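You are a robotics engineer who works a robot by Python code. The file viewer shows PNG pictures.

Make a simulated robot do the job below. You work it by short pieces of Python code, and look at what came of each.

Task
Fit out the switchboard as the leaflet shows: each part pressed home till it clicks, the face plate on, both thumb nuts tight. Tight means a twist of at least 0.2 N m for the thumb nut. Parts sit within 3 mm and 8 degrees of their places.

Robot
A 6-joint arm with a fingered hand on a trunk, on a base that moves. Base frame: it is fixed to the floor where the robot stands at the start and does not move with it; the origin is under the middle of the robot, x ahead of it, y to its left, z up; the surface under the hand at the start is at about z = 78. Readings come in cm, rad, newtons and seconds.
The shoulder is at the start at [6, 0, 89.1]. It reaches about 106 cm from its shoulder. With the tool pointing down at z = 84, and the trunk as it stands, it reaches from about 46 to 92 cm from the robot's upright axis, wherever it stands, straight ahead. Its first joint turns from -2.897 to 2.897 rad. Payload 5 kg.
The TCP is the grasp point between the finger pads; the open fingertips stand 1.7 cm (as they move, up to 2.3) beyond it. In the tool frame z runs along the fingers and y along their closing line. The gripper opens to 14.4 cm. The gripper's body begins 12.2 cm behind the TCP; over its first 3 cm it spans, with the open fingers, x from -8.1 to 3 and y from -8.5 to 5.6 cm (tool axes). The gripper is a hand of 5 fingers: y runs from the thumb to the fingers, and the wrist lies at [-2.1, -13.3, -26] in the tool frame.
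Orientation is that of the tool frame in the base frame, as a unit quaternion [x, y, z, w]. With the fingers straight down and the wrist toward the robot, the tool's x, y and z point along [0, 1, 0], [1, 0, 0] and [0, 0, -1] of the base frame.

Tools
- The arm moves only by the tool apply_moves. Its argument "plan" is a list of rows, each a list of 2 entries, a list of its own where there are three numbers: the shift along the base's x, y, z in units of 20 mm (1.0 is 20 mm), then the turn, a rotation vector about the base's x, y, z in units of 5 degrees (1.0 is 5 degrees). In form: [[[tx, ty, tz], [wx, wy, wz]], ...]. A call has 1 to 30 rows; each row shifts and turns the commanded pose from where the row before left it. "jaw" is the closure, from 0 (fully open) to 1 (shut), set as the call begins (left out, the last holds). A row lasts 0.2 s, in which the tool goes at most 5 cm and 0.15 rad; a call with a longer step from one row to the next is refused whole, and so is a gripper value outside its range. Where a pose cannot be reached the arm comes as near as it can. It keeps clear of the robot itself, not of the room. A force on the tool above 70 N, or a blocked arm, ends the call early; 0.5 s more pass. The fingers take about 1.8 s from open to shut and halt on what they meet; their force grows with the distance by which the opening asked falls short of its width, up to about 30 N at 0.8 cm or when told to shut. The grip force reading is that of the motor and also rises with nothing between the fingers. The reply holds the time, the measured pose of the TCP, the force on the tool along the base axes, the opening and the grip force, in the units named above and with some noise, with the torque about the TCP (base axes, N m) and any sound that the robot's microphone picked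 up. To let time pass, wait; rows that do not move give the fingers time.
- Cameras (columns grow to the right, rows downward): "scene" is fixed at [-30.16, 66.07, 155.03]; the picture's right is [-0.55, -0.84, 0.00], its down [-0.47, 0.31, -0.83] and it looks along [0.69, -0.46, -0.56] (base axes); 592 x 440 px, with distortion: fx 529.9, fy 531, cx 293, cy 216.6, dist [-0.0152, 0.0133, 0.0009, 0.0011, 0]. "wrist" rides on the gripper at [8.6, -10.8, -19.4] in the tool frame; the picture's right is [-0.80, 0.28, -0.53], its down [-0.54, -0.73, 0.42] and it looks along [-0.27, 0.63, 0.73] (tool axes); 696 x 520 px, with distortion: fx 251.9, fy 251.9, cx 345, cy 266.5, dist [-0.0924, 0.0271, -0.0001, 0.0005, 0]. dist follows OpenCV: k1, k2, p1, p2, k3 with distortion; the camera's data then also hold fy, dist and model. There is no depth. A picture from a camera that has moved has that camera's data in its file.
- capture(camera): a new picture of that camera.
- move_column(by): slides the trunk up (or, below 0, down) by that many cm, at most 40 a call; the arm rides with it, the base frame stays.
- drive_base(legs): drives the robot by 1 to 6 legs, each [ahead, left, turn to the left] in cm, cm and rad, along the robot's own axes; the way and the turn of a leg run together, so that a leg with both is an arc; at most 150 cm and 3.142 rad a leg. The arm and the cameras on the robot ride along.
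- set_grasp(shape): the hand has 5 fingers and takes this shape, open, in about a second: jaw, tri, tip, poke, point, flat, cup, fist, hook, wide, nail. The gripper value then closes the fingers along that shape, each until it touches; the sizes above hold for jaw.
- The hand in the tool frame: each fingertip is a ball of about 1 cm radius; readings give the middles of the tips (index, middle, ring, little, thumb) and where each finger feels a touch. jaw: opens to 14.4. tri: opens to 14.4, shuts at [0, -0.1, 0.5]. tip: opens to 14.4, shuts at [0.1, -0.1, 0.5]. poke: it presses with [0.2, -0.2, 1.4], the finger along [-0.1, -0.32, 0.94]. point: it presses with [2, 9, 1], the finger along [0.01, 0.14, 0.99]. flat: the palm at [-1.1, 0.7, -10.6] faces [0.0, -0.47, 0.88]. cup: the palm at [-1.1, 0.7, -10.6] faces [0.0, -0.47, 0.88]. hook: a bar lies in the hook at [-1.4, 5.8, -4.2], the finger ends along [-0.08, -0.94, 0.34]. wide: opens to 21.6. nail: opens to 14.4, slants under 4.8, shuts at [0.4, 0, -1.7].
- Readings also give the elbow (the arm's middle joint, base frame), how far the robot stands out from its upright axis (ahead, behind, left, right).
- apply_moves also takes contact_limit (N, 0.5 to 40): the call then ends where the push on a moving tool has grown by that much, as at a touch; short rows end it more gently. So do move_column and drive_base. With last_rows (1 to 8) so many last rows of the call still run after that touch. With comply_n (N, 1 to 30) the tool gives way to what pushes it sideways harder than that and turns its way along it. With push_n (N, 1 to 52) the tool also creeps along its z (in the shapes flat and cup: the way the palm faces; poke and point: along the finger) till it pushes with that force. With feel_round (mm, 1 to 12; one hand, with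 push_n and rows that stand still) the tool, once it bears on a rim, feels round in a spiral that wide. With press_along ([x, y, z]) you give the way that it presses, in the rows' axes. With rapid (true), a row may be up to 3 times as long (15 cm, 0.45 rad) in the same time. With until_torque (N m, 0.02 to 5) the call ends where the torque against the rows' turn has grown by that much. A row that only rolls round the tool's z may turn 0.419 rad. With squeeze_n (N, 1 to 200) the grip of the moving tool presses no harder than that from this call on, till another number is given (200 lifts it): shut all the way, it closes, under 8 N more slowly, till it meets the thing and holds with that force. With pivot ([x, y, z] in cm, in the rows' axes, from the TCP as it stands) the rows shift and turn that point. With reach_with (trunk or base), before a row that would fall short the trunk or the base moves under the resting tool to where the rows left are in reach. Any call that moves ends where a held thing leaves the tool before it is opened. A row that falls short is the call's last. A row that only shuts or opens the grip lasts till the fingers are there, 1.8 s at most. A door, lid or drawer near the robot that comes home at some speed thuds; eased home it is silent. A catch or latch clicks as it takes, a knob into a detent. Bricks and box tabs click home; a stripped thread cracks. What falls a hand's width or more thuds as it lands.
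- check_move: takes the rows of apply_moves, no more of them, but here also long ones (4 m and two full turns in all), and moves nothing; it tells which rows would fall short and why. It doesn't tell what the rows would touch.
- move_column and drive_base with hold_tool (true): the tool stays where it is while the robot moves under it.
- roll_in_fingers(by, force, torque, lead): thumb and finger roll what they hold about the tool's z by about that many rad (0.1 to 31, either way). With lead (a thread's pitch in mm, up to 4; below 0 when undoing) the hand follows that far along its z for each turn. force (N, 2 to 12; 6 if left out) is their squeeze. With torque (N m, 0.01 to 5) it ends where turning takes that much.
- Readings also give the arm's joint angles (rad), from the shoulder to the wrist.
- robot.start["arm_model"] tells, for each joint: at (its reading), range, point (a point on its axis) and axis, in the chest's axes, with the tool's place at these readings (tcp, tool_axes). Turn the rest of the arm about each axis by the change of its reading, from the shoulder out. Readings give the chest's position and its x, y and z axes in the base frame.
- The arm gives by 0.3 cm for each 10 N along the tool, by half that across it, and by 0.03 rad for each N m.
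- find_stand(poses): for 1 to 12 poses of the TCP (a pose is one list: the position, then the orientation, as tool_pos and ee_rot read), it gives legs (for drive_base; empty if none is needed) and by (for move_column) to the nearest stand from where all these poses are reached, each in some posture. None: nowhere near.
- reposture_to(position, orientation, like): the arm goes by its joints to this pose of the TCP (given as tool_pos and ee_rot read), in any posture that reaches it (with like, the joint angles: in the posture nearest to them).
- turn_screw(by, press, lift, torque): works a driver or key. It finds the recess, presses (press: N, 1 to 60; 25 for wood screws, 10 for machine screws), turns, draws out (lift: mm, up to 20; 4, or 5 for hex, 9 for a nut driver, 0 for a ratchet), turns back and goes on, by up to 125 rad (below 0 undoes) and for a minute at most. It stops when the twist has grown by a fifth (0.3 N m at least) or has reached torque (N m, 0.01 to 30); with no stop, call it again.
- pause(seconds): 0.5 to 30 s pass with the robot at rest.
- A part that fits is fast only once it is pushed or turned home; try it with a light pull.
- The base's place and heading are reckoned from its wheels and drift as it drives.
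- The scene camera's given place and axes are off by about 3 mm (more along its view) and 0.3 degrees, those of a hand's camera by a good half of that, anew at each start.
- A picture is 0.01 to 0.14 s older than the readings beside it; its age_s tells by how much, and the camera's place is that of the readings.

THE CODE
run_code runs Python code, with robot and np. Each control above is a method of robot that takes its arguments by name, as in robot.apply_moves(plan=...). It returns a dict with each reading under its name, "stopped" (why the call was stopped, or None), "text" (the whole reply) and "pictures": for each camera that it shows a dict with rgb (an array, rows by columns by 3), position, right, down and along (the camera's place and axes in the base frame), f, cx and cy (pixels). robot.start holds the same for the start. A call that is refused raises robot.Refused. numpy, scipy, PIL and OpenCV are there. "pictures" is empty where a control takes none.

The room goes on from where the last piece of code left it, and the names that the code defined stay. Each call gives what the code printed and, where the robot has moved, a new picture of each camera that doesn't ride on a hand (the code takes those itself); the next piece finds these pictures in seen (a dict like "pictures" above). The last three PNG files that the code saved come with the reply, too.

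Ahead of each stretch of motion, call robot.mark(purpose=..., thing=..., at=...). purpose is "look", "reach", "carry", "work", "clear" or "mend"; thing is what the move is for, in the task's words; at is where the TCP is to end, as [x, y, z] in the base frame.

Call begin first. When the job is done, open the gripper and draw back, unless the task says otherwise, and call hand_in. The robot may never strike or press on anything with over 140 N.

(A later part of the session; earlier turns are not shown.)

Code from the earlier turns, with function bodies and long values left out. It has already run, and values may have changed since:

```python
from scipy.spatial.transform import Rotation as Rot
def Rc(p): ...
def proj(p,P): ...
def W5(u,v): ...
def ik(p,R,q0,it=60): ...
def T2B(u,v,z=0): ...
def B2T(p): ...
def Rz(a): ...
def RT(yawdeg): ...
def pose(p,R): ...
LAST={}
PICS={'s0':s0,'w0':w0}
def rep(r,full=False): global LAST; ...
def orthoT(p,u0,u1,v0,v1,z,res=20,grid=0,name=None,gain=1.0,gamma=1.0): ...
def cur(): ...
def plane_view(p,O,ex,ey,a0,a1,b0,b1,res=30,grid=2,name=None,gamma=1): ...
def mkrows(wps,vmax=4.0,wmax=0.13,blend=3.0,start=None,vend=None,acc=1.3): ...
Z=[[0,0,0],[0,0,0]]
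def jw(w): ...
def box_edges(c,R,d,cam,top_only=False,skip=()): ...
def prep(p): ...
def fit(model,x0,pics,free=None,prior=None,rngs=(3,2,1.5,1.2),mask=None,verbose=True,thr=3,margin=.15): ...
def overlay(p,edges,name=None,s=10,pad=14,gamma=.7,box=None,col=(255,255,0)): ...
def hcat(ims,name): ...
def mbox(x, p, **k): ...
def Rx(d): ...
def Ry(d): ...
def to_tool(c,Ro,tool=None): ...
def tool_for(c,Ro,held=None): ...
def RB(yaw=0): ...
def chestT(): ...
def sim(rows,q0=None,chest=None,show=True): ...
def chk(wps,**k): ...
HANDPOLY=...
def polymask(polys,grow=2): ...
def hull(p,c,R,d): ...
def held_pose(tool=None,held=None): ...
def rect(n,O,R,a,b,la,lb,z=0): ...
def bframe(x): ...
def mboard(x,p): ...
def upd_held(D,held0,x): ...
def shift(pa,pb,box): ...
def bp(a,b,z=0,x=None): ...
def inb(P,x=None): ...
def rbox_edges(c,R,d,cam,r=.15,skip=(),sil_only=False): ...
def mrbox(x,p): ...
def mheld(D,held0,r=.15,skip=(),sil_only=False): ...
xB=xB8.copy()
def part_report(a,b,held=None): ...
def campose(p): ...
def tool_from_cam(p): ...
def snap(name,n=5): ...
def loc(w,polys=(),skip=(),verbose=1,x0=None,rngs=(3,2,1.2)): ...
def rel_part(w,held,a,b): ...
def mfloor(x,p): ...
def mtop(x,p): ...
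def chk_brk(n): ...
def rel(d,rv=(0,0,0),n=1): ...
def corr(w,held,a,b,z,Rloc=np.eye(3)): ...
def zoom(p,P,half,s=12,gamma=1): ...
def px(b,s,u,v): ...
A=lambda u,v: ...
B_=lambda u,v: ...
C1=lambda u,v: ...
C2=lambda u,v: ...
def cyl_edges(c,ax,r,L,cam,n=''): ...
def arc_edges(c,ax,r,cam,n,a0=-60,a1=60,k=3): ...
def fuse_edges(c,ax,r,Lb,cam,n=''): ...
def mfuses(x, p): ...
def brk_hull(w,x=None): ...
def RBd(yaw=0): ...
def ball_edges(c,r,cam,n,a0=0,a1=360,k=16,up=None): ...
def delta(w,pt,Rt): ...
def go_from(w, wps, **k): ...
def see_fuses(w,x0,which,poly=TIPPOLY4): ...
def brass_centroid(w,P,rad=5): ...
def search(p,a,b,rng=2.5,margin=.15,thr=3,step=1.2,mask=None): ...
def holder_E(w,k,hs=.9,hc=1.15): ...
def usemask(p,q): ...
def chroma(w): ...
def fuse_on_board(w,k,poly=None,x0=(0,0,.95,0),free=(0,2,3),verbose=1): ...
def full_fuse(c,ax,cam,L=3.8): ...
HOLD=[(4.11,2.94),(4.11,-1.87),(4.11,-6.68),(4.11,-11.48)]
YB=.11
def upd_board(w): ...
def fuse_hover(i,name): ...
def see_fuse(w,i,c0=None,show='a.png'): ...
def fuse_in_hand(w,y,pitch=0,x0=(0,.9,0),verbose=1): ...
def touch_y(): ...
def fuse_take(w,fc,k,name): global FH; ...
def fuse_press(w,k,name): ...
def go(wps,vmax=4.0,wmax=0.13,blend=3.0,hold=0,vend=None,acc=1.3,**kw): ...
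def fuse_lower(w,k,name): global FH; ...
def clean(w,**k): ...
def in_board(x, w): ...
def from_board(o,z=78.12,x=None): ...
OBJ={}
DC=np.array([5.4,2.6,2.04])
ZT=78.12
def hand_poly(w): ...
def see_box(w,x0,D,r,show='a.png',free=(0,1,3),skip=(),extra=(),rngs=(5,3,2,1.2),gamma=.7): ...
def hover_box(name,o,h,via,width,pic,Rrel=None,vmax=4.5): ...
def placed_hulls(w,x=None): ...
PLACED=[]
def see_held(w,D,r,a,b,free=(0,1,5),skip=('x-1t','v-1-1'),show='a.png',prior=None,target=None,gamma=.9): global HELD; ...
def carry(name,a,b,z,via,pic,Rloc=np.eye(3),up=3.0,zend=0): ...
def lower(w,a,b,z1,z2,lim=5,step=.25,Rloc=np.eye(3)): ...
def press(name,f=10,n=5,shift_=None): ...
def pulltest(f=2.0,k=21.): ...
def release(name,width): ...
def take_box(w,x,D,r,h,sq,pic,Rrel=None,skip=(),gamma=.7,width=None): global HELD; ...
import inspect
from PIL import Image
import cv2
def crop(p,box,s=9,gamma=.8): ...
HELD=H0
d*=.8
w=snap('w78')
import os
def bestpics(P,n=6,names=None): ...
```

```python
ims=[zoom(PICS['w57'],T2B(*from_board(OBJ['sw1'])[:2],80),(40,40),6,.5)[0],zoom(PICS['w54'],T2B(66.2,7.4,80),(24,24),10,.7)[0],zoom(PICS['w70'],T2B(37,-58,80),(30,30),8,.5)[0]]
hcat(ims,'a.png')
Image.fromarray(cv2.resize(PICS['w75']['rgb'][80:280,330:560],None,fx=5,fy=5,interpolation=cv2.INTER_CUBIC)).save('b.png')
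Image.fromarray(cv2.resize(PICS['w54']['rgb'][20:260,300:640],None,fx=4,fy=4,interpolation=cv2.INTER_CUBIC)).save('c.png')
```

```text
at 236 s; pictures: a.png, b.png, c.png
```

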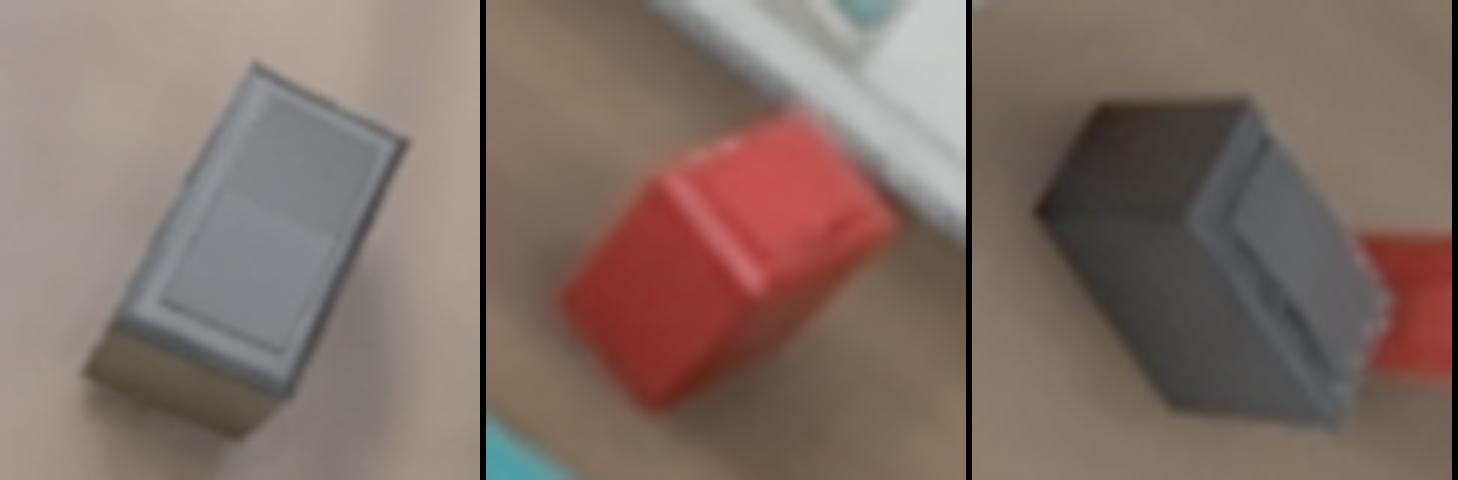

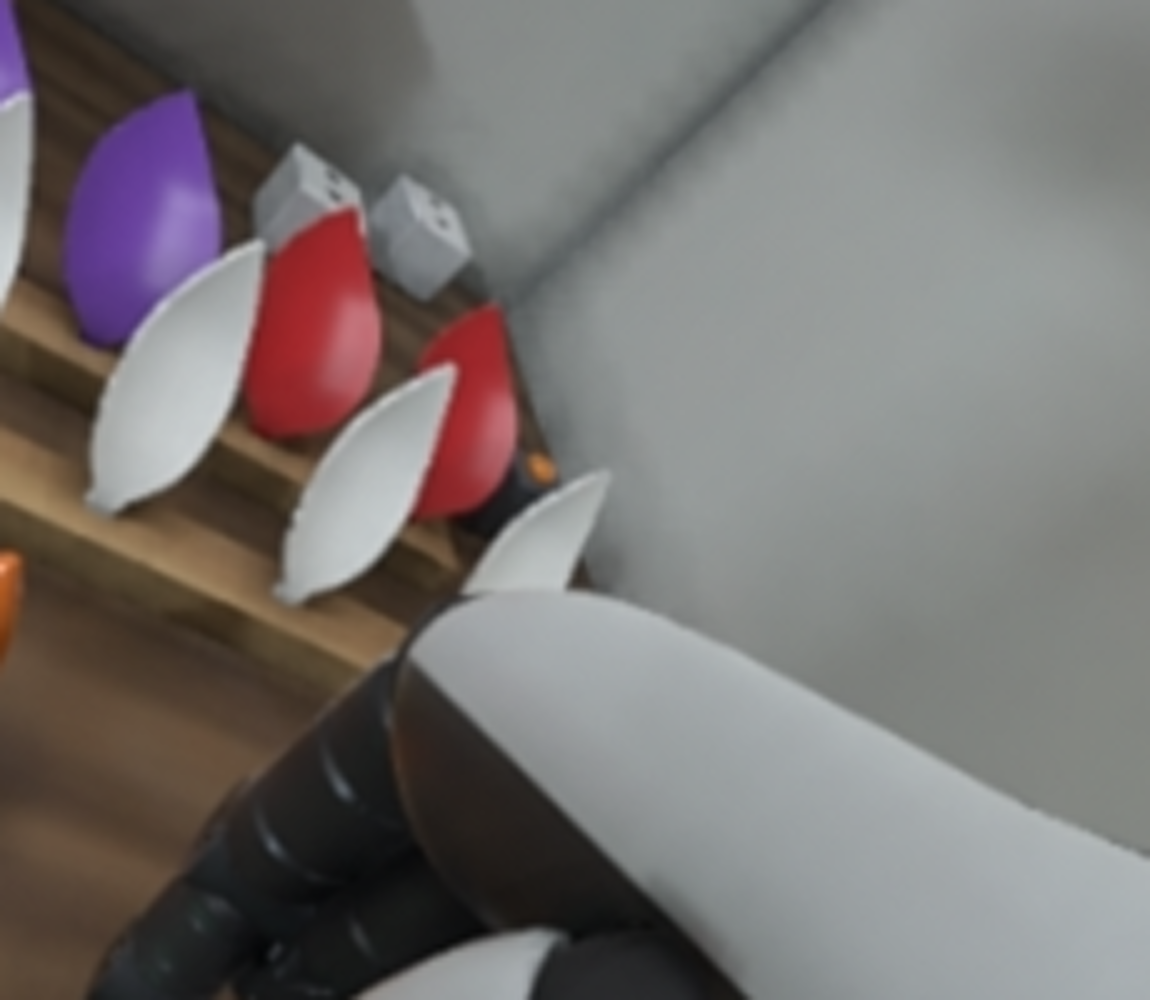

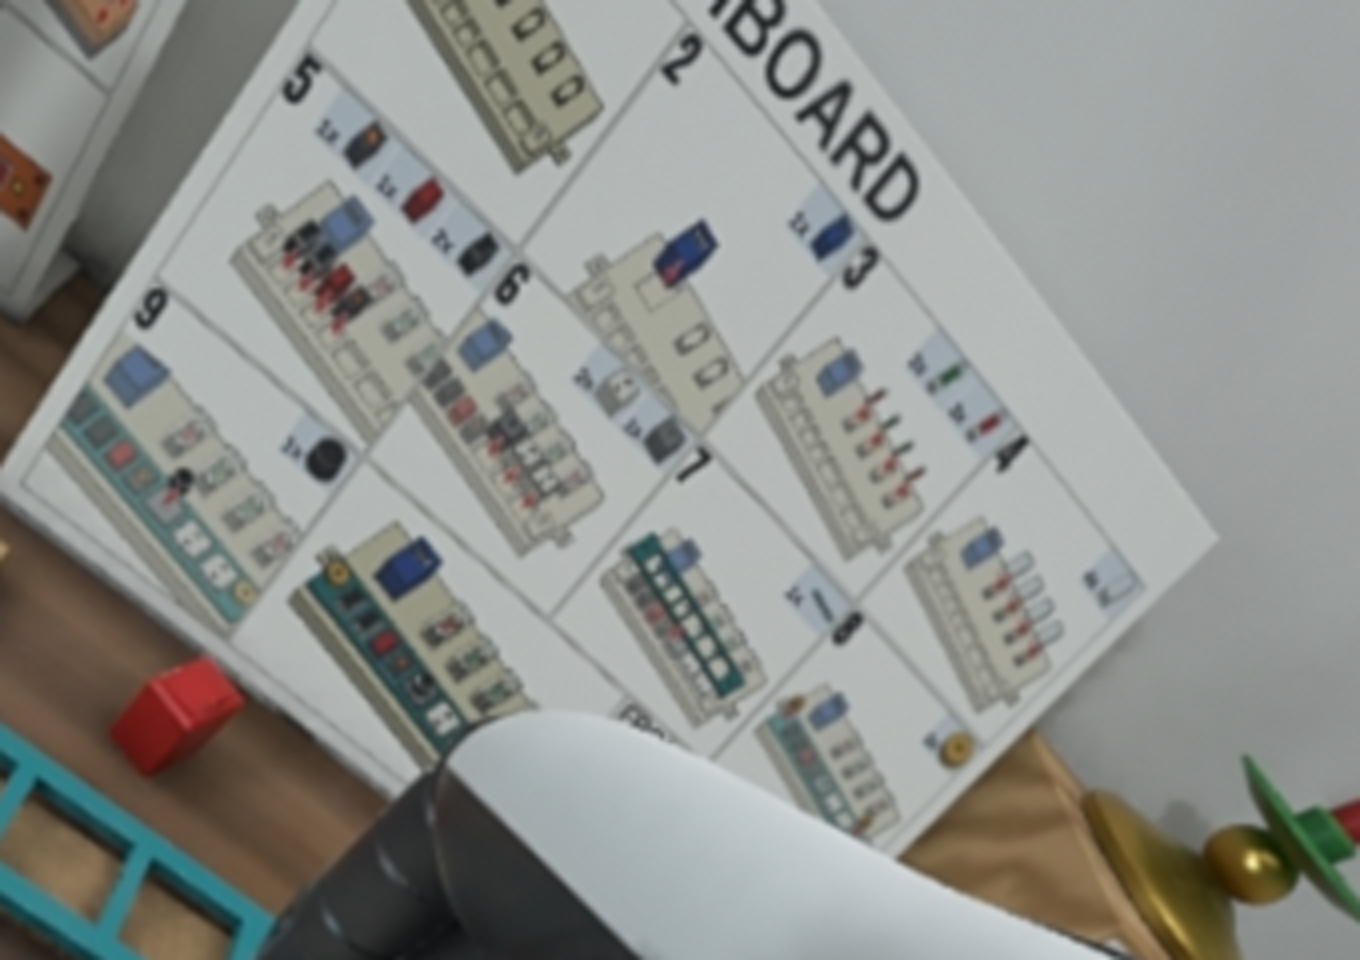

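```python
PB=list(xB[10:17]); PA=xB[6]
def reach_test(wps):
    p,R=cur(); rows=[]
    for (q,Rq) in wps:
        rows.append([((q-p)/2).tolist(),(np.degrees(Rot.from_matrix(Rq@R.T).as_rotvec())/5).tolist()]); p,R=q,Rq
    return robot.check_move(plan=rows)['text'].split('\n')[0]
for i in range(4):
    print(i,reach_test([(bp(4,PB[i],9),RT(0)),(bp(PA,PB[i],6),RT(0)),(bp(PA,PB[i],1.8),RT(0))]))
xs=from_board(OBJ['sw1'])
ps=[clean(PICS[k]) for k in('w57',)]
for q in ps: q['mask']=polymask(hand_poly(q),1)
x=fit(mrbox,np.r_[xs[:4],3.56,2.16,3.2,.1],ps,free=(0,1,3,4,5,6),mask=usemask,rngs=(5,3,2,1.2),verbose=2)
overlay(ps[0],mrbox(x,ps[0]),'a.png',s=12,gamma=.5)
print(bestpics(T2B(*xs[:2],80),n=40))
```

```text
0 every row is in reach
1 every row is in reach
2 every row is in reach
3 every row is in reach
fit [36.211, 40.666, 78.12, 72.216, 3.297, 2.098, 3.644, 0.1] rms 0.30 med 0.08 n 119
{(0, 'x-1b'): (0.07, 15), (0, 'x-1t'): (-0.06, 19), (0, 'y-1t'): (0.04, 26), (0, 'v-1-1'): (-1.13, 8), (0, 'y+1b'): (-0.05, 24), (0, 'x+1t'): (-0.03, 17), (0, 'v+1+1'): (-0.02, 10)}
[(np.float64(20.5), 'w57', [238.0, 320.0]), (np.float64(20.9), 'w18', [24.0, 358.0]), (np.float64(21.0), 'w12', [24.0, 356.0]), (np.float64(21.0), 'w13', [22.0, 357.0]), (np.float64(21.0), 'w17', [23.0, 354.0]), (np.float64(21.0), 'w20', [24.0, 357.0]), (np.float64(21.2), 'w11', [22.0, 354.0]), (np.float64(21.8), 'w19', [26.0, 360.0]), (np.float64(21.9), 'w14', [27.0, 355.0]), (np.float64(22.2), 'w10', [24.0, 358.0]), (np.float64(22.2), 'w16', [27.0, 360.0]), (np.float64(22.2), 'w9', [24.0, 358.0]), (np.float64(22.7), 'w8', [31.0, 361.0]), (np.float64(22.9), 'w15', [25.0, 359.0]), (np.float64(23.1), 'w56', [230.0, 331.0]), (np.float64(26.6), 'w7', [58.0, 371.0]), (np.float64(34.2), 'w21', [77.0, 307.0]), (np.float64(38.7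), 'w23', [155.0, 43.0]), (np.float64(39.3), 'w25', [155.0, 63.0]), (np.float64(39.3), 'w26', [155.0, 63.0]), (np.float64(39.9), 'w22', [152.0, 72.0]), (np.float64(40.5), 'w27', [156.0, 86.0]), (np.float64(41.0), 'w24', [152.0, 86.0]), (np.float64(53.2), 'w69', [343.0, 119.0]), (np.float64(53.8), 'w68', [342.0, 127.0]), (np.float64(54.2), 'w67', [340.0, 128.0])]
at 236 s; pictures: scene, a.png
```

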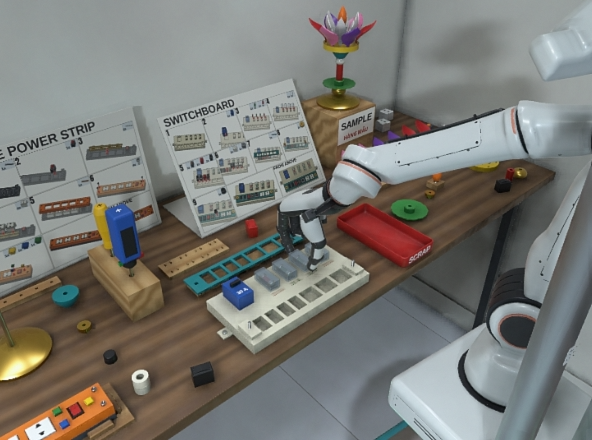

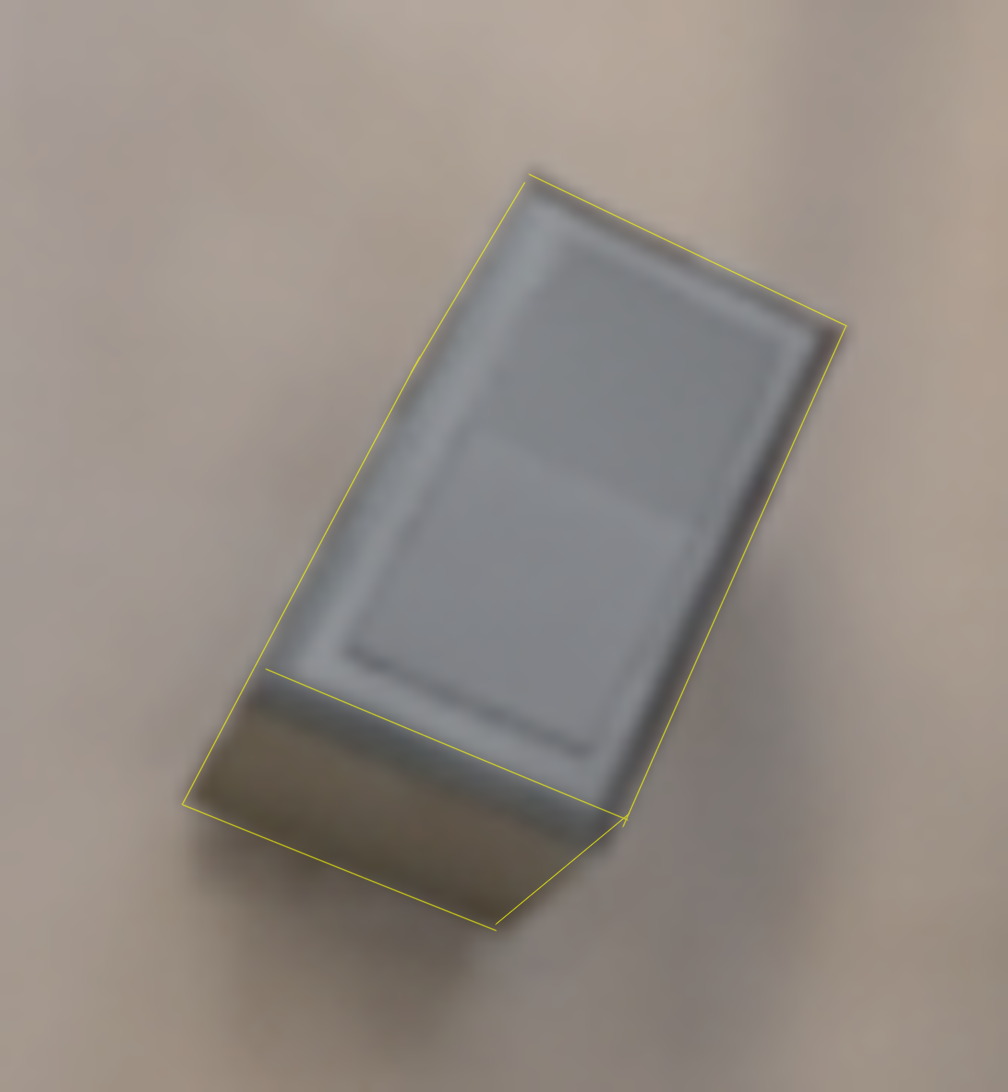

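```python
release('fuse cover',6.4)
p,R=cur()
w,x0=hover_box('red switch',OBJ['red'],5.8,[(p+[0,0,4.5],R)],5.6,'w79')
DS=[3.56,2.16,3.3]
Image.fromarray(cv2.resize(w['rgb'],None,fx=2,fy=2,interpolation=cv2.INTER_CUBIC)).save('b.png')
x=see_box(w,x0,DS,.15)
```

```text
t237.4 B [45.68 13.95 82.59] T [47.1   7.95 82.59] F [0.3, -0.5, 0.0] M [0.04, 0.01, -0.02] w 6.24 g 0.1 | mean force: [-0.04, -0.18, 0.77] ; joints allow a turn about the tool's z of: [3.491, 0.0]
t239.7 B [64.78 15.86 84.42] T [66.28  7.38 84.42] F [-0.5, 0.4, 0.5] M [0.0, -0.01, -0.04] w 5.81 g 0.1 | joints allow a turn about the tool's z of: [1.571, -0.524]
fit [66.053, 7.55, 78.12, -23.937, 3.56, 2.16, 3.3, 0.15] rms 0.45 med 0.42 n 85
{(0, 'x-1b'): (0.08, 9), (0, 'x-1t'): (-0.8, 5), (0, 'y-1t'): (-0.29, 11), (0, 'v-1+1'): (0.08, 8), (0, 'y+1b'): (-0.42, 17), (0, 'x+1t'): (0.33, 11), (0, 'y+1t'): (0.46, 15), (0, 'v+1+1'): (0.08, 9)}
in tool [-0.22 -0.16  6.33] yaw err [ 0.   -0.11  1.12]
at 240 s; pictures: scene, b.png, a.png
```

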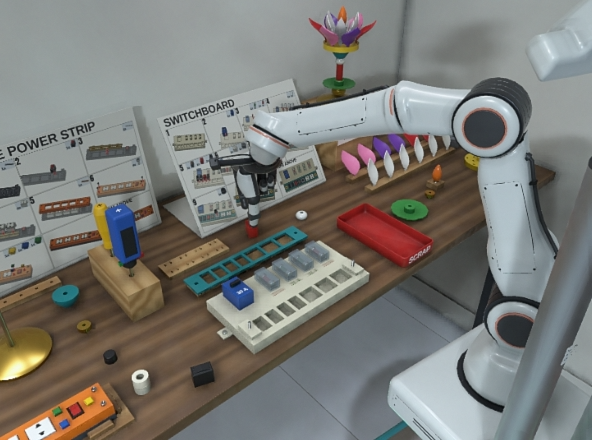

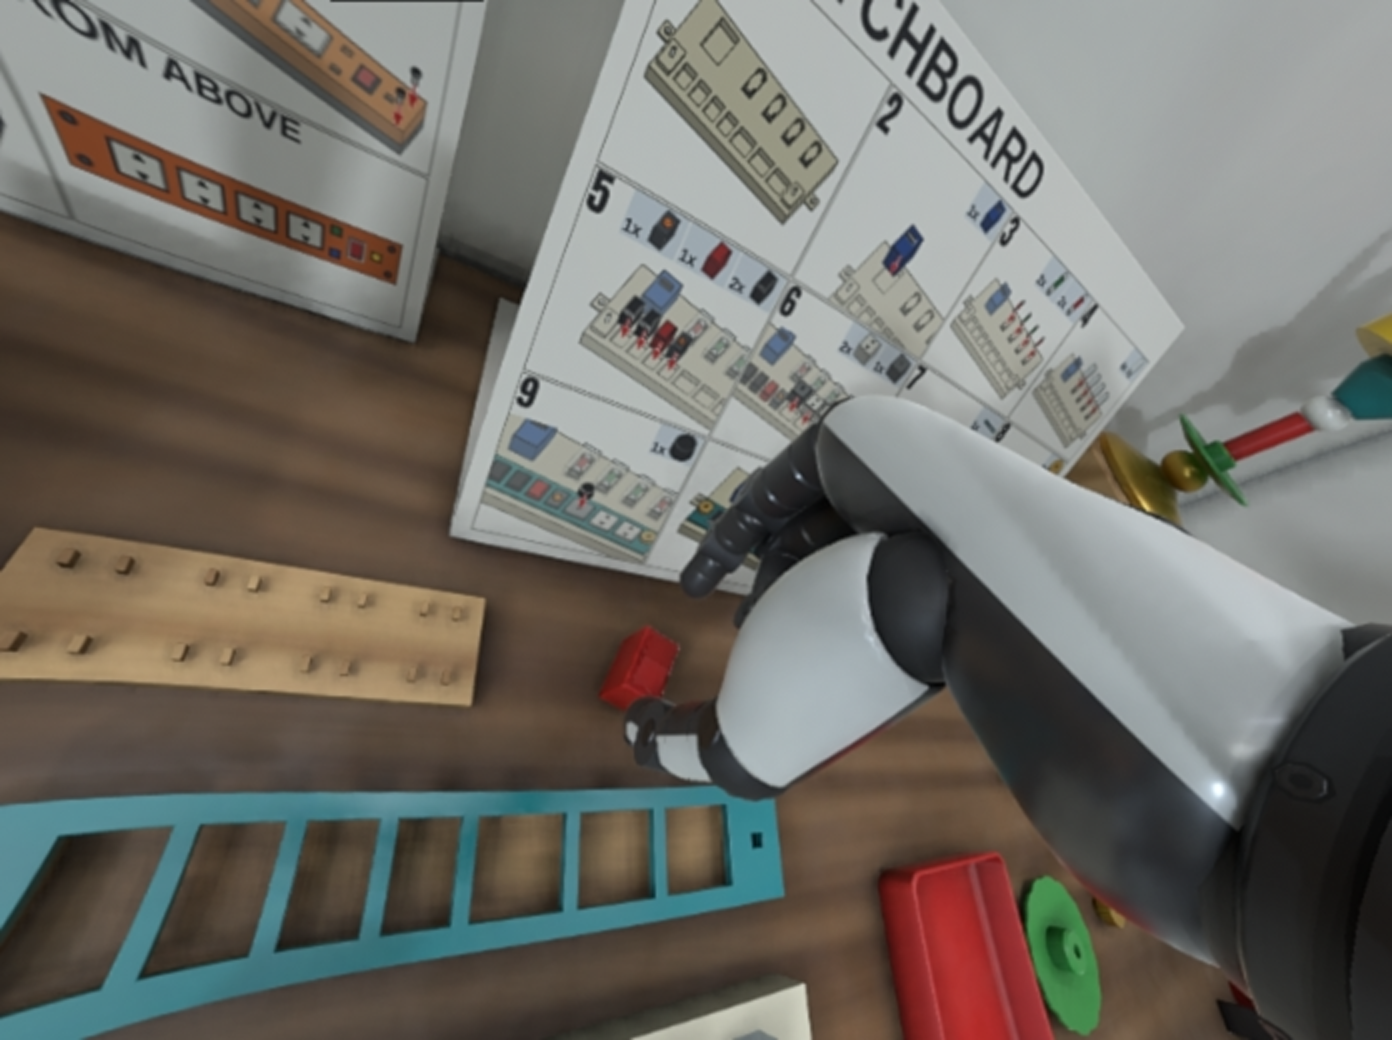

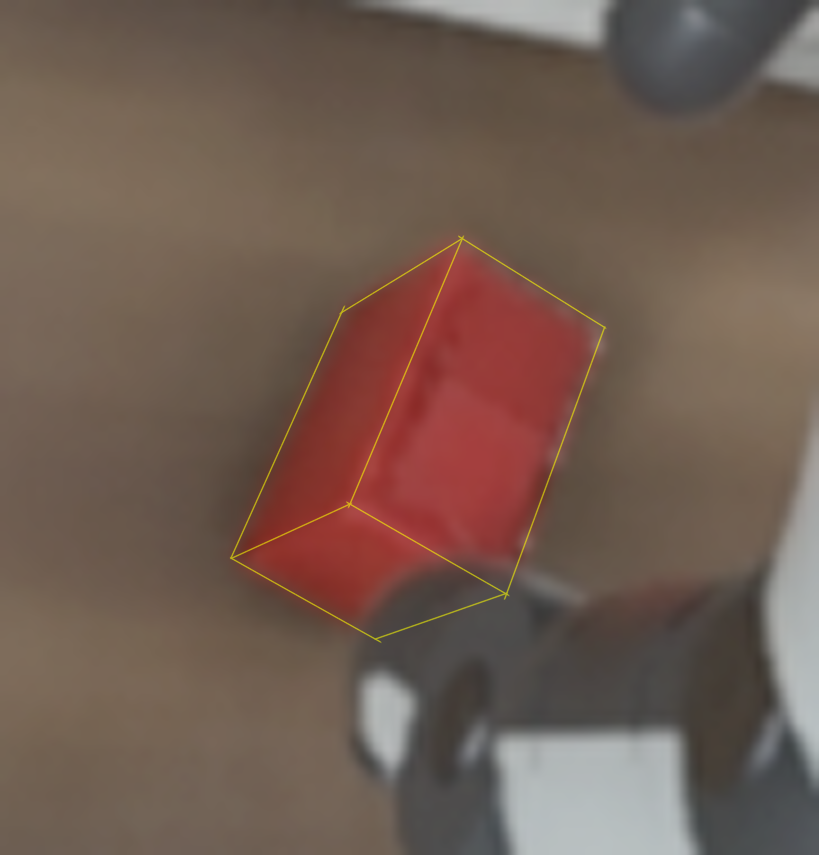

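```python
def cbox_edges(c,R,d,ch,cam,skip=(),crease=False):
    L,W,H=d; sg=[(-1,-1),(1,-1),(1,1),(-1,1)]
    V=[[i*L/2,j*W/2,0] for i,j in sg]+[[i*L/2,j*W/2,H-ch] for i,j in sg]+[[i*(L/2-ch),j*(W/2-ch),H] for i,j in sg]
    V=c+np.array(V)@R.T
    side=['y-1','x+1','y+1','x-1']; nn=[(0,-1),(1,0),(0,1),(-1,0)]
    vis=lambda n,P:(R@np.array(n,float))@(cam-P)>0
    fs=[vis([*nn[k],0],V[k]) for k in range(4)]; fc=[vis([*nn[k],1],V[4+k]) for k in range(4)]; ft=vis([0,0,1],V[8]); fb=vis([0,0,-1],V[0])
    E=[]
    for k in range(4):
        k2=(k+1)%4
        if fs[k]!=fb: E.append((side[k]+'b',V[k],V[k2]))
        if fs[k]!=fc[k]: E.append((side[k]+'m',V[4+k],V[4+k2]))
        elif crease and fs[k]: E.append((side[k]+'mc',V[4+k],V[4+k2]))
        if fc[k]!=ft: E.append((side[k]+'t',V[8+k],V[8+k2]))
        if fs[k]!=fs[k-1]: E.append(('v%+d%+d'%sg[k],V[k],V[4+k]))
        elif crease and fs[k]: E.append(('vc%+d%+d'%sg[k],V[k],V[4+k]))
    return [e for e in E if e[0] not in skip]
def mcbox(x,p):
    o=np.zeros(3) if 'k' not in p else np.r_[x[8+2*p['k']:10+2*p['k']],0]
    return cbox_edges(T2B(x[0],x[1],x[2])+o,RB(x[3]),x[4:7],x[7],p['position'],skip=p.get('rskip',()),crease=p.get('crease',False))
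names=['w79','w54','w29','w6','w67']
print(bestpics(T2B(66,7.5,80),n=60))
ps=[]
for i,k in enumerate(['w79','w54','w29']):
    q=clean(PICS[k]); q['mask']=polymask(hand_poly(q),1)
    if i: q['k']=i-1
    ps.append(q)
xr=fit(mcbox,np.r_[x[:4],3.56,2.16,3.3,.2,np.zeros(4)],ps,free=(0,1,3,4,5,6,7,8,9,10,11),mask=usemask,rngs=(3,2,1.2),verbose=2,prior={7:(.2,.05)})
hcat([overlay(q,mcbox(xr,q),s=12,gamma=.7,pad=6) for q in ps],'a.png')
ps2=[]
for i,k in enumerate(['w57','w18','w7']):
    q=clean(PICS[k]); q['mask']=polymask(hand_poly(q),1) if k=='w57' else polymask([HANDPOLY],1)
    if i: q['k']=i-1
    ps2.append(q)
xs1=fit(mcbox,np.r_[36.2,40.67,ZT,72,3.56,2.16,3.3,.2,np.zeros(4)],ps2,free=(0,1,3,4,5,6,7,8,9,10,11),mask=usemask,rngs=(5,3,2,1.2),verbose=2,prior={7:(.2,.05)})
hcat([overlay(q,mcbox(xs1,q),s=8,gamma=.5,pad=6) for q in ps2],'b.png')
```

```text
[(np.float64(27.6), 'w79', [320.0, 335.0]), (np.float64(34.8), 'w29', [461.0, 399.0]), (np.float64(34.9), 'w30', [461.0, 399.0]), (np.float64(36.3), 'w28', [447.0, 400.0]), (np.float64(37.2), 'w54', [343.0, 198.0]), (np.float64(37.7), 'w55', [342.0, 201.0]), (np.float64(37.8), 'w53', [342.0, 200.0]), (np.float64(39.0), 'w44', [469.0, 410.0]), (np.float64(39.2), 'w6', [273.0, 271.0]), (np.float64(56.7), 'w0', [153.0, 224.0])]
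fit [66.061, 7.448, 78.12, -23.681, 3.544, 2.163, 3.151, 0.161, 0.264, -0.099, 0.021, -0.158] rms 0.24 med 0.12 n 175
{(0, 'y-1m'): (0.14, 12), (0, 'x+1m'): (-0.12, 11), (0, 'y+1b'): (0.05, 17), (0, 'v+1+1'): (0.07, 8), (0, 'x-1b'): (-0.1, 9), (1, 'y-1b'): (-0.07, 9), (1, 'x+1t'): (0.09, 5), (1, 'v+1-1'): (-0.12, 9), (1, 'y+1m'): (-0.39, 9), (1, 'x-1b'): (-0.09, 8), (1, 'v-1+1'): (-0.11, 9), (2, 'y-1t'): (0.12, 13), (2, 'v-1-1'): (-0.02, 13), (2, 'x+1t'): (0.06, 8), (2, 'y+1b'): (0.11, 14), (2, 'v+1+1'): (-0.04, 12), (2, 'x-1b'): (-0.01, 9)}
fit [35.935, 40.288, 78.12, 71.864, 2.367, 1.81, 5.784, 0.2, 0.397, -0.006, 0.364, 0.088] rms 0.26 med 0.08 n 267
{(0, 'y-1m'): (-0.12, 21), (0, 'v-1-1'): (-0.21, 3), (0, 'x+1m'): (0.02, 16), (0, 'y+1b'): (0.08, 18), (0, 'v+1+1'): (0.51, 16), (0, 'x-1b'): (0.01, 12), (1, 'y-1m'): (0.03, 32), (1, 'v-1-1'): (-0.84, 3), (1, 'x-1b'): (0.04, 29), (1, 'v-1+1'): (-0.09, 9), (2, 'y-1m'): (0.07, 23), (2, 'v-1-1'): (0.17, 4), (2, 'x+1m'): (0.03, 29), (2, 'y+1m'): (0.06, 26), (2, 'x-1b'): (0.02, 21), (2, 'v-1+1'): (0.56, 5)}
at 240 s; pictures: a.png, b.png
```

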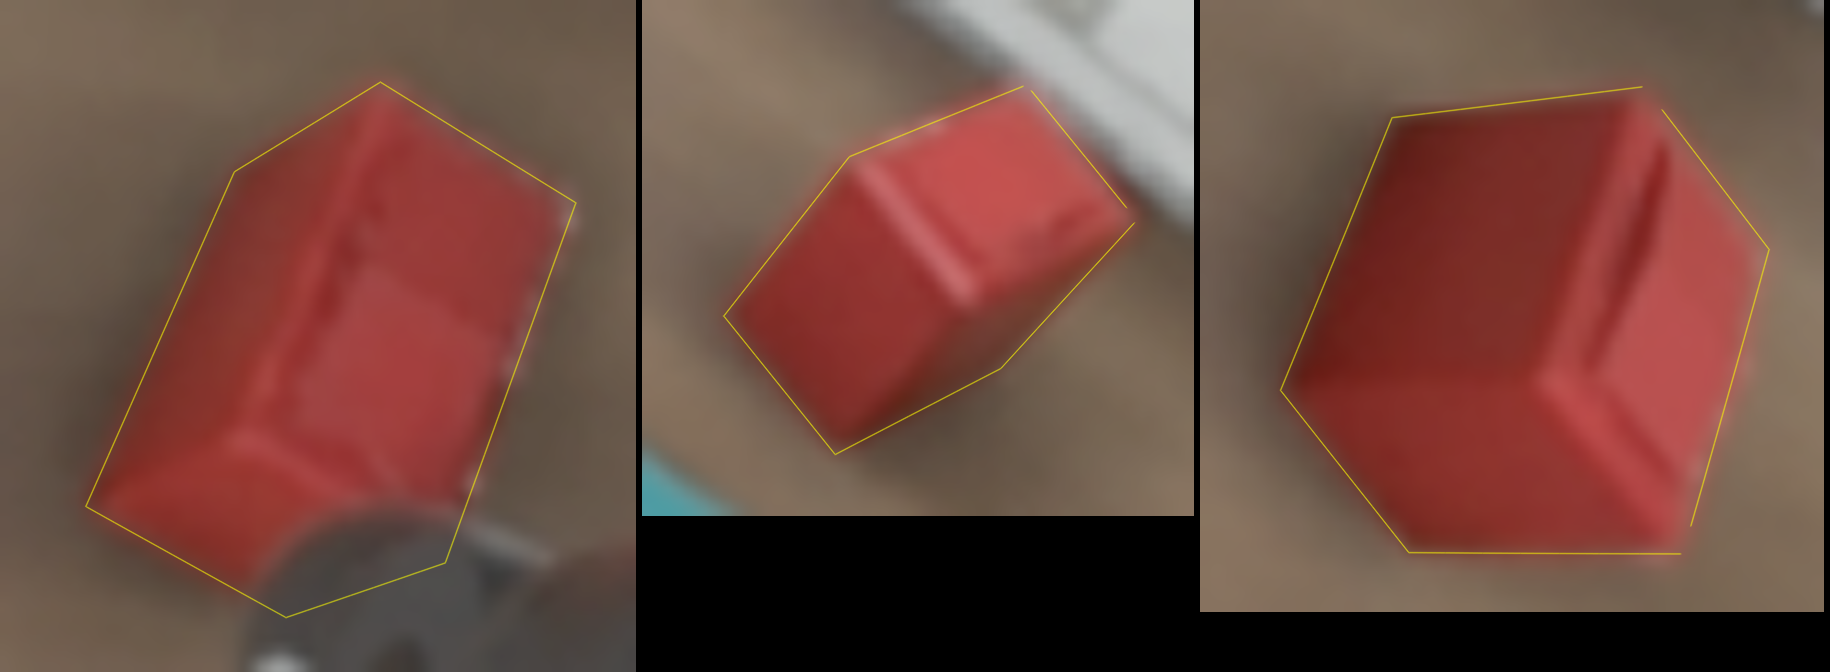

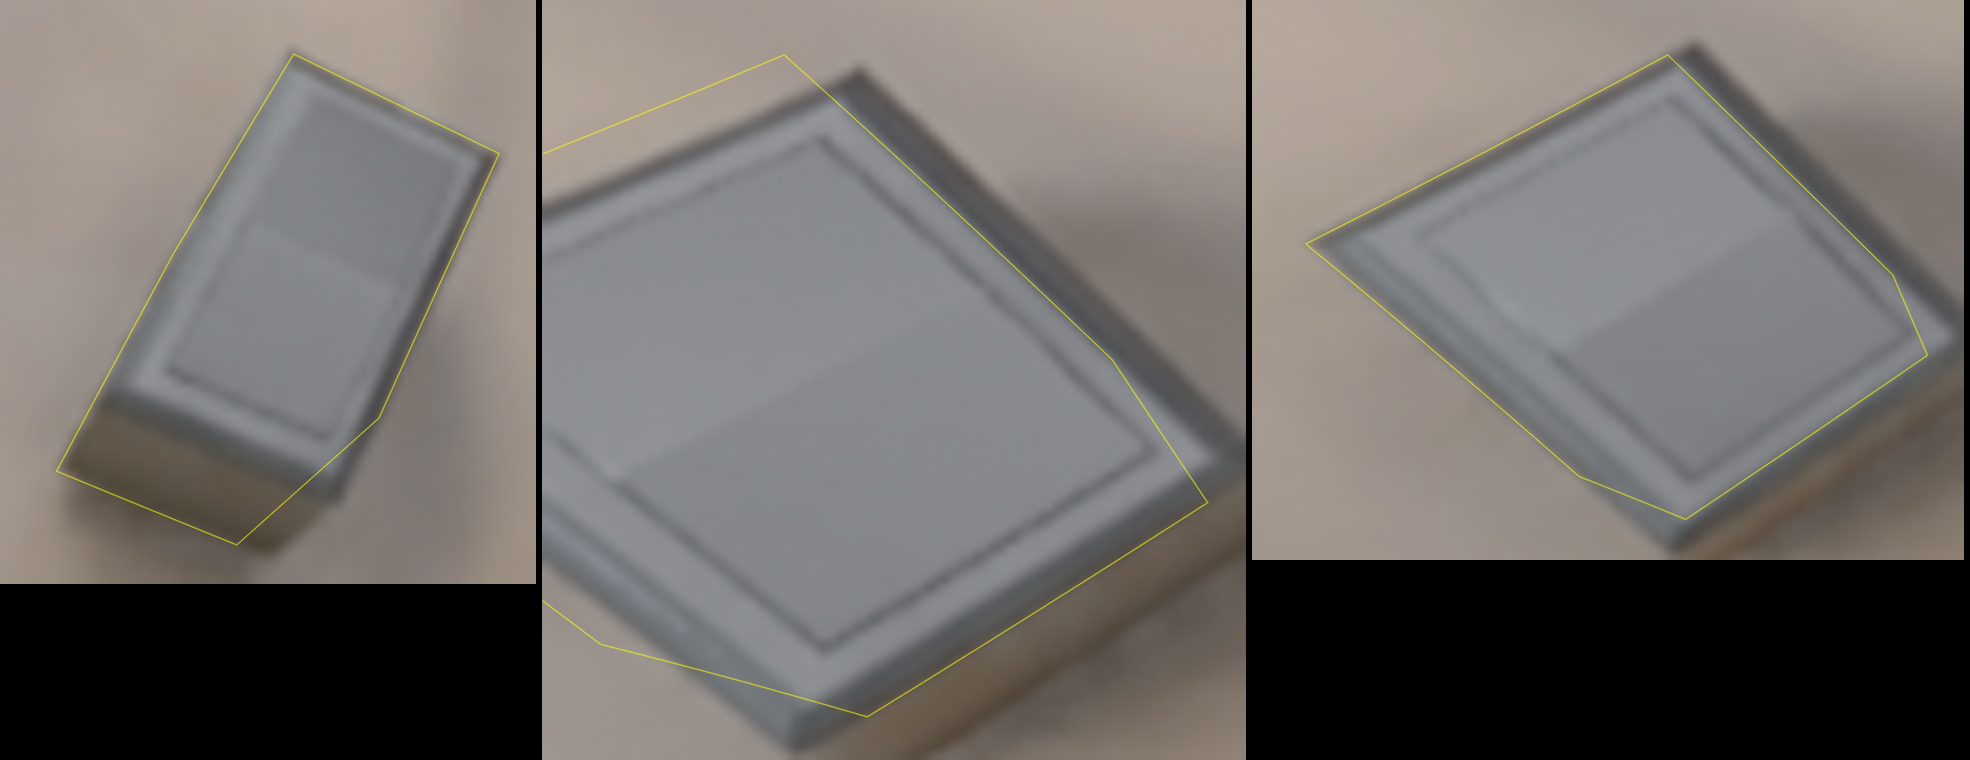

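```python
_rbox=rbox_edges
def rbox_edges(c,R,d,cam,r=.15,skip=(),sil_only=False):
    if r<0: return cbox_edges(c,R,d,-r,cam,skip=skip)
    return _rbox(c,R,d,cam,r,skip,sil_only)
DS=[3.55,2.16,3.2]; CH=-.19
x=see_box(w,xr,DS,CH,show='b.png')
w,x=take_box(w,x,DS,CH,2.78,14,'w80',width=4.6)
```

```text
fit [66.059, 7.452, 78.12, -23.57, 3.55, 2.16, 3.2, -0.19] rms 0.27 med 0.17 n 57
{(0, 'y-1m'): (0.17, 12), (0, 'x+1m'): (-0.03, 11), (0, 'y+1b'): (0.06, 17), (0, 'v+1+1'): (0.02, 8), (0, 'x-1b'): (-0.05, 9)}
in tool [-0.3  -0.11  6.33] yaw err [ 0.   -0.11  0.75]
t242.0 B [64.67 15.59 81.49] T [66.14  7.13 81.49] F [1.1, 0.2, -0.5] M [-0.01, 0.0, 0.04] w 4.38 g 0.1 | joints allow a turn about the tool's z of: [1.745, -0.349]
t243.3 B [64.67 15.59 81.46] T [66.14  7.13 81.46] F [0.3, -0.2, 0.6] M [-0.02, 0.0, 0.03] w 3.19 g 13.9 | mean force: [0.27, 0.11, 0.03] ; touch: [[-0.04, 1.77, 0.43], -, -, -, [-0.02, -1.74, 0.33]] ; joints allow a turn about the tool's z of: [1.745, -0.349]
fit [66.291, 7.209, 78.12, -22.835, 3.55, 2.16, 3.2, -0.19] rms 0.23 med 0.10 n 55
{(0, 'y-1m'): (0.2, 13), (0, 'x+1m'): (0.09, 12), (0, 'y+1b'): (0.18, 18), (0, 'v+1+1'): (0.06, 9), (0, 'x-1b'): (0.07, 3)}
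in tool [0.02 0.13 3.34] yaw err [ 0.07 -0.1  -0.41]
HELD [0.02 0.13 3.34] touch y 0.125
at 243 s; pictures: scene, b.png, a.png
```

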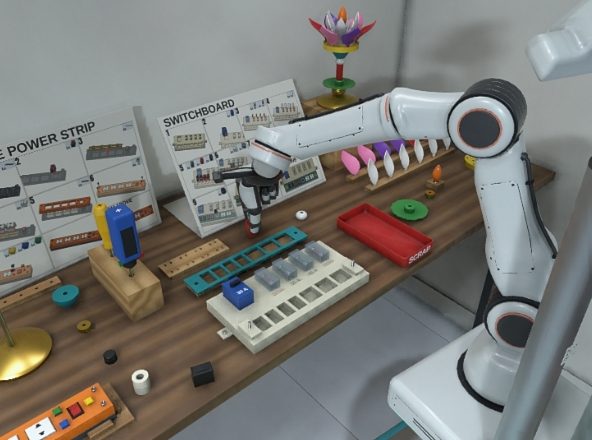

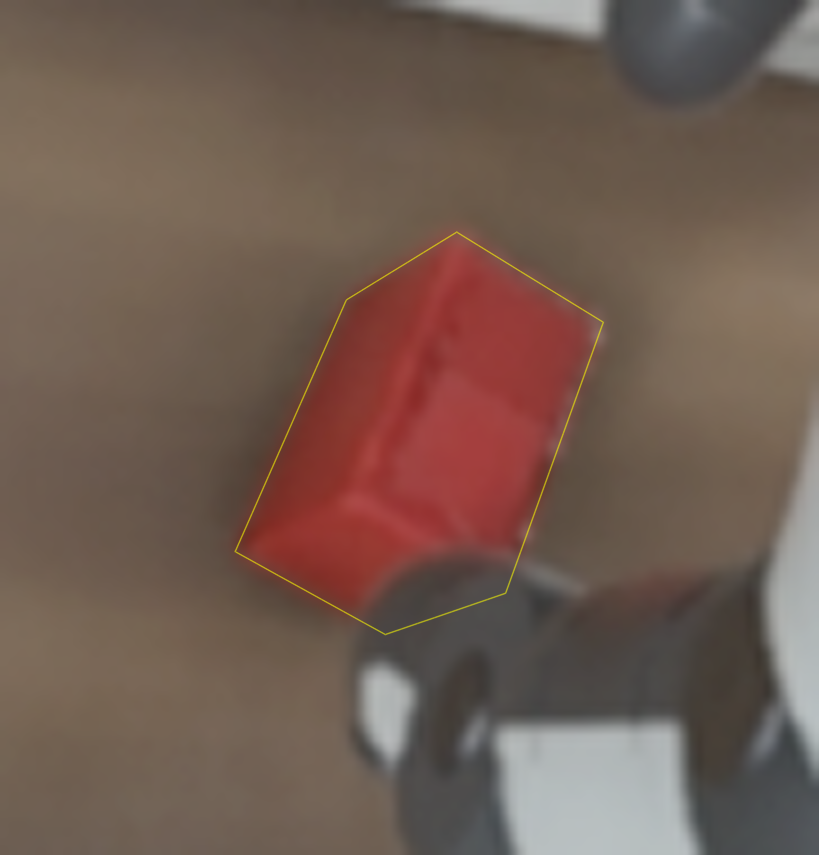

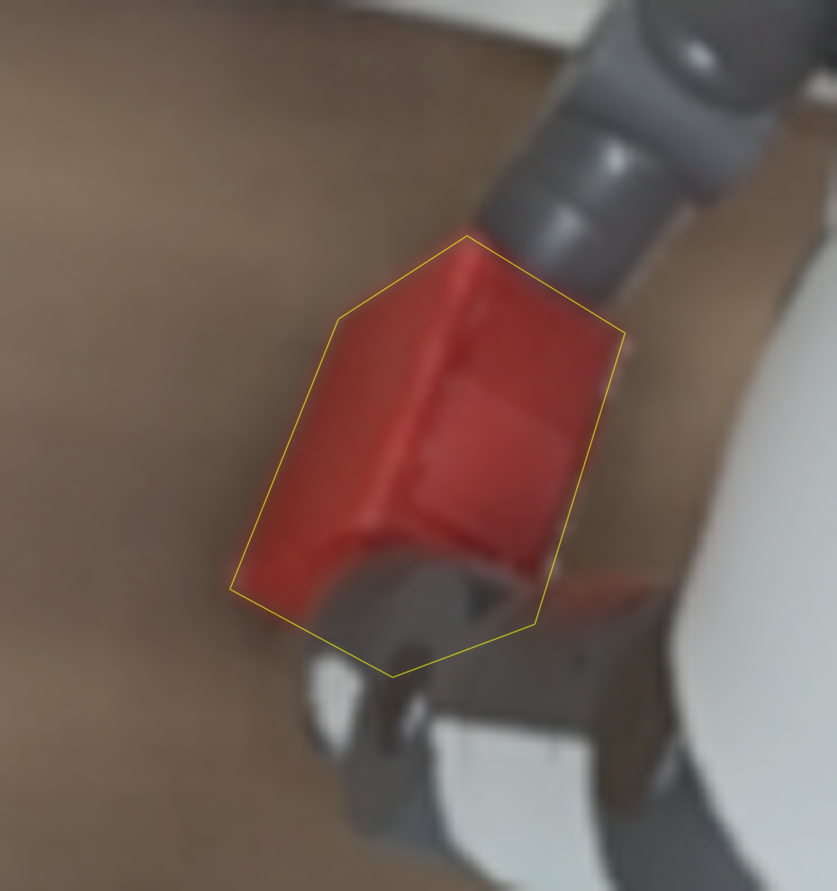

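```python
pt,Rt=tool_for(bp(PA,PB[2],.5),bframe(xB)[1])
robot.mark(purpose='carry',thing='red switch',at=(pt-[0,0,1.9]).tolist())
rep(robot.apply_moves(plan=rel([0,0,1.2],n=2)))
assert LAST['stopped'] is None and LAST['width']>2.9 and LAST['grip_force']>10
p,R=cur()
w=carry('red switch',PA,PB[2],.5,[(p+[0,0,5.5],R),(T2B(46,18,89),None)],'w81',up=3.5,zend=-1.4)
see_held(w,DS,CH,PA,PB[2],skip=(),target=(3.66,2.26,0))
```

```text
t244.1 B [64.64 15.7  82.54] T [66.12  7.24 82.54] F [-0.6, 0.2, -0.3] M [-0.01, 0.01, 0.01] w 3.19 g 14.0 | touch: [[-0.04, 1.78, 0.49], -, -, -, [-0.01, -1.83, 0.42]] ; joints allow a turn about the tool's z of: [1.745, -0.524]
t246.9 B [35.38 24.39 84.27] T [38.23 19.63 84.27] F [0.1, -0.4, 0.8] M [-0.01, 0.0, 0.02] w 3.06 g 14.4 | touch: [[-0.01, 1.77, 0.51], -, -, -, [0.04, -1.75, 0.45]] ; joints allow a turn about the tool's z of: [3.316, -0.349]
board seen [43.167, 14.609, 80.294, 0.146]
fit [-0.017, 0.029, 0.0, 0.0, 0.0, -0.775] rms 0.24 med 0.06 n 54
{(0, 'y-1m'): (-0.03, 13), (0, 'x+1m'): (-0.03, 12), (0, 'y+1b'): (-0.05, 18), (0, 'v+1+1'): (-0.04, 9), (0, 'x-1b'): (-1.1, 2)}
part-target [-0.22  0.01  0.62] rot [-0.26  0.07 -0.85]
touch y 0.12 cam y 0.12
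at 247 s; pictures: scene, a.png
```

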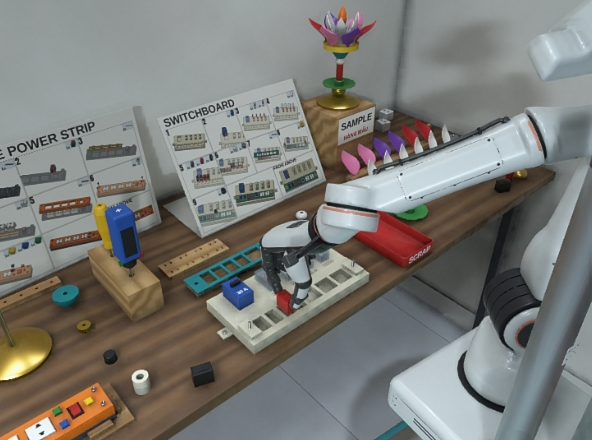

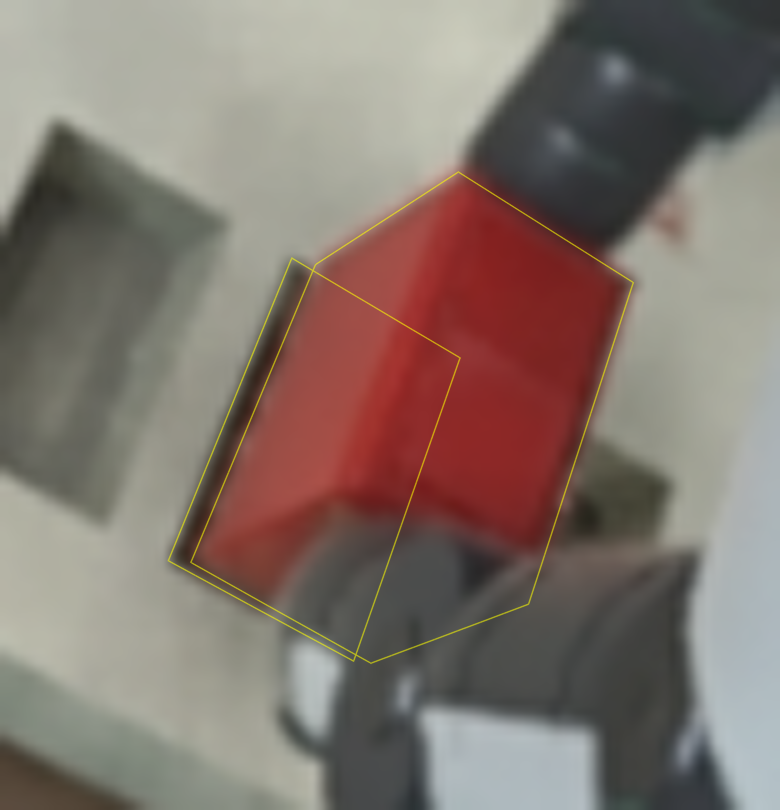

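```python
d,rv=corr(w,HELD,PA,PB[2],.3); print(d,rv)
rep(robot.apply_moves(plan=rel(d,rv,2),contact_limit=4))
w=snap('w82')
dd,rr=see_held(w,DS,CH,PA,PB[2],skip=(),target=(3.66,2.26,0))
```

```text
[ 0.22  0.01 -0.32] [ 0.27 -0.04  0.85]
t247.6 B [35.7  24.35 83.99] T [38.54 19.55 83.99] F [-0.4, 0.4, 0.0] M [0.0, 0.01, 0.06] w 3.06 g 13.8 | touch: [[-0.07, 1.84, 0.5], -, -, -, [0.06, -1.8, 0.44]] ; joints allow a turn about the tool's z of: [3.316, -0.349]
board seen [43.147, 14.465, 80.362, 0.11]
fit [-0.002, 0.109, 0.0, 0.0, 0.0, -5.468] rms 0.49 med 0.25 n 45
{(0, 'y-1m'): (-0.47, 8), (0, 'x+1m'): (-0.05, 12), (0, 'y+1b'): (-0.13, 13), (0, 'v+1+1'): (0.02, 9), (0, 'x-1b'): (-0.38, 3)}
part-target [-0.01  0.03  0.29] rot [-0.15  0.15 -5.47]
touch y 0.13 cam y 0.12
at 248 s; pictures: scene, a.png
```

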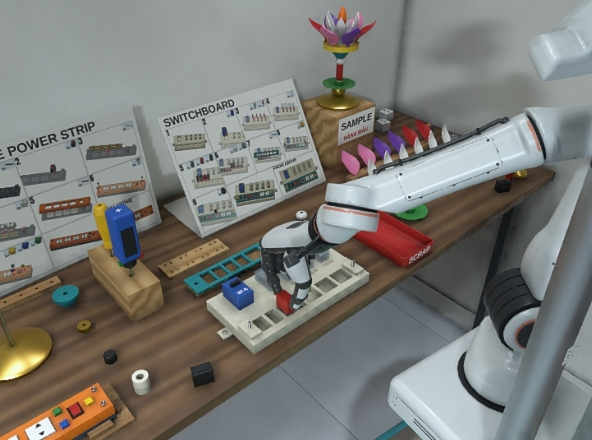

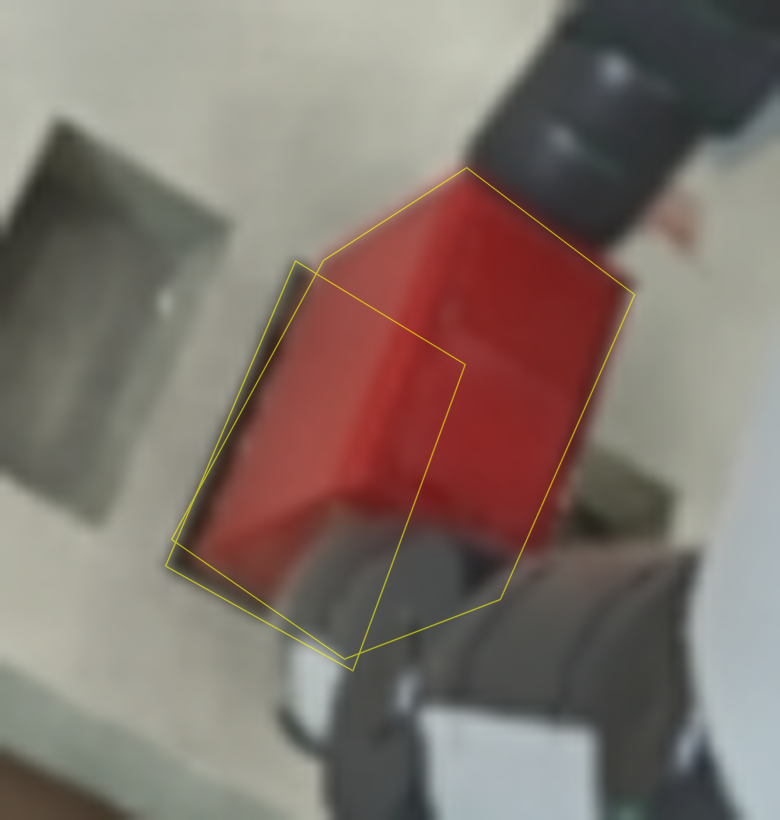

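```python
HELD=to_tool(T2B(*x[:3]),RB(x[3]),PICS['w80']['tool'])
see_held(PICS['w81'],DS,CH,PA,PB[2],skip=(),show=None)
def see_board(w,D,r,a,b,target=None,show='a.png',gamma=.9):
    c,Ro=held_pose(w['tool']); loc(w,placed_hulls(w)+[hull(w,c,Ro,D)]); upd_board(w)
    out=rel_part(w,HELD,a,b); print('touch y',round(touch_y()+YB,2))
    E=mheld(D,HELD,r)(np.zeros(6),w)
    if target is not None: E=E+rect('t',*bframe(w['xB']),a,b,*target)
    if show: overlay(w,E,show,s=10,pad=16,gamma=gamma)
    return out
dd,rr=see_board(w,DS,CH,PA,PB[2],target=(3.66,2.26,0))
```

```text
board seen [43.167, 14.61, 80.295, 0.145]
fit [-0.017, 0.029, 0.0, 0.0, 0.0, -0.775] rms 0.24 med 0.06 n 54
{(0, 'y-1m'): (-0.03, 13), (0, 'x+1m'): (-0.03, 12), (0, 'y+1b'): (-0.05, 18), (0, 'v+1+1'): (-0.04, 9), (0, 'x-1b'): (-1.1, 2)}
part-target [-0.22  0.    0.62] rot [-0.26  0.07 -0.85]
touch y 0.13 cam y 0.12
board seen [43.148, 14.464, 80.361, 0.11]
part-target [-0.01 -0.08  0.29] rot [-0.14  0.16 -0.01]
touch y 0.13
at 248 s; pictures: a.png
```

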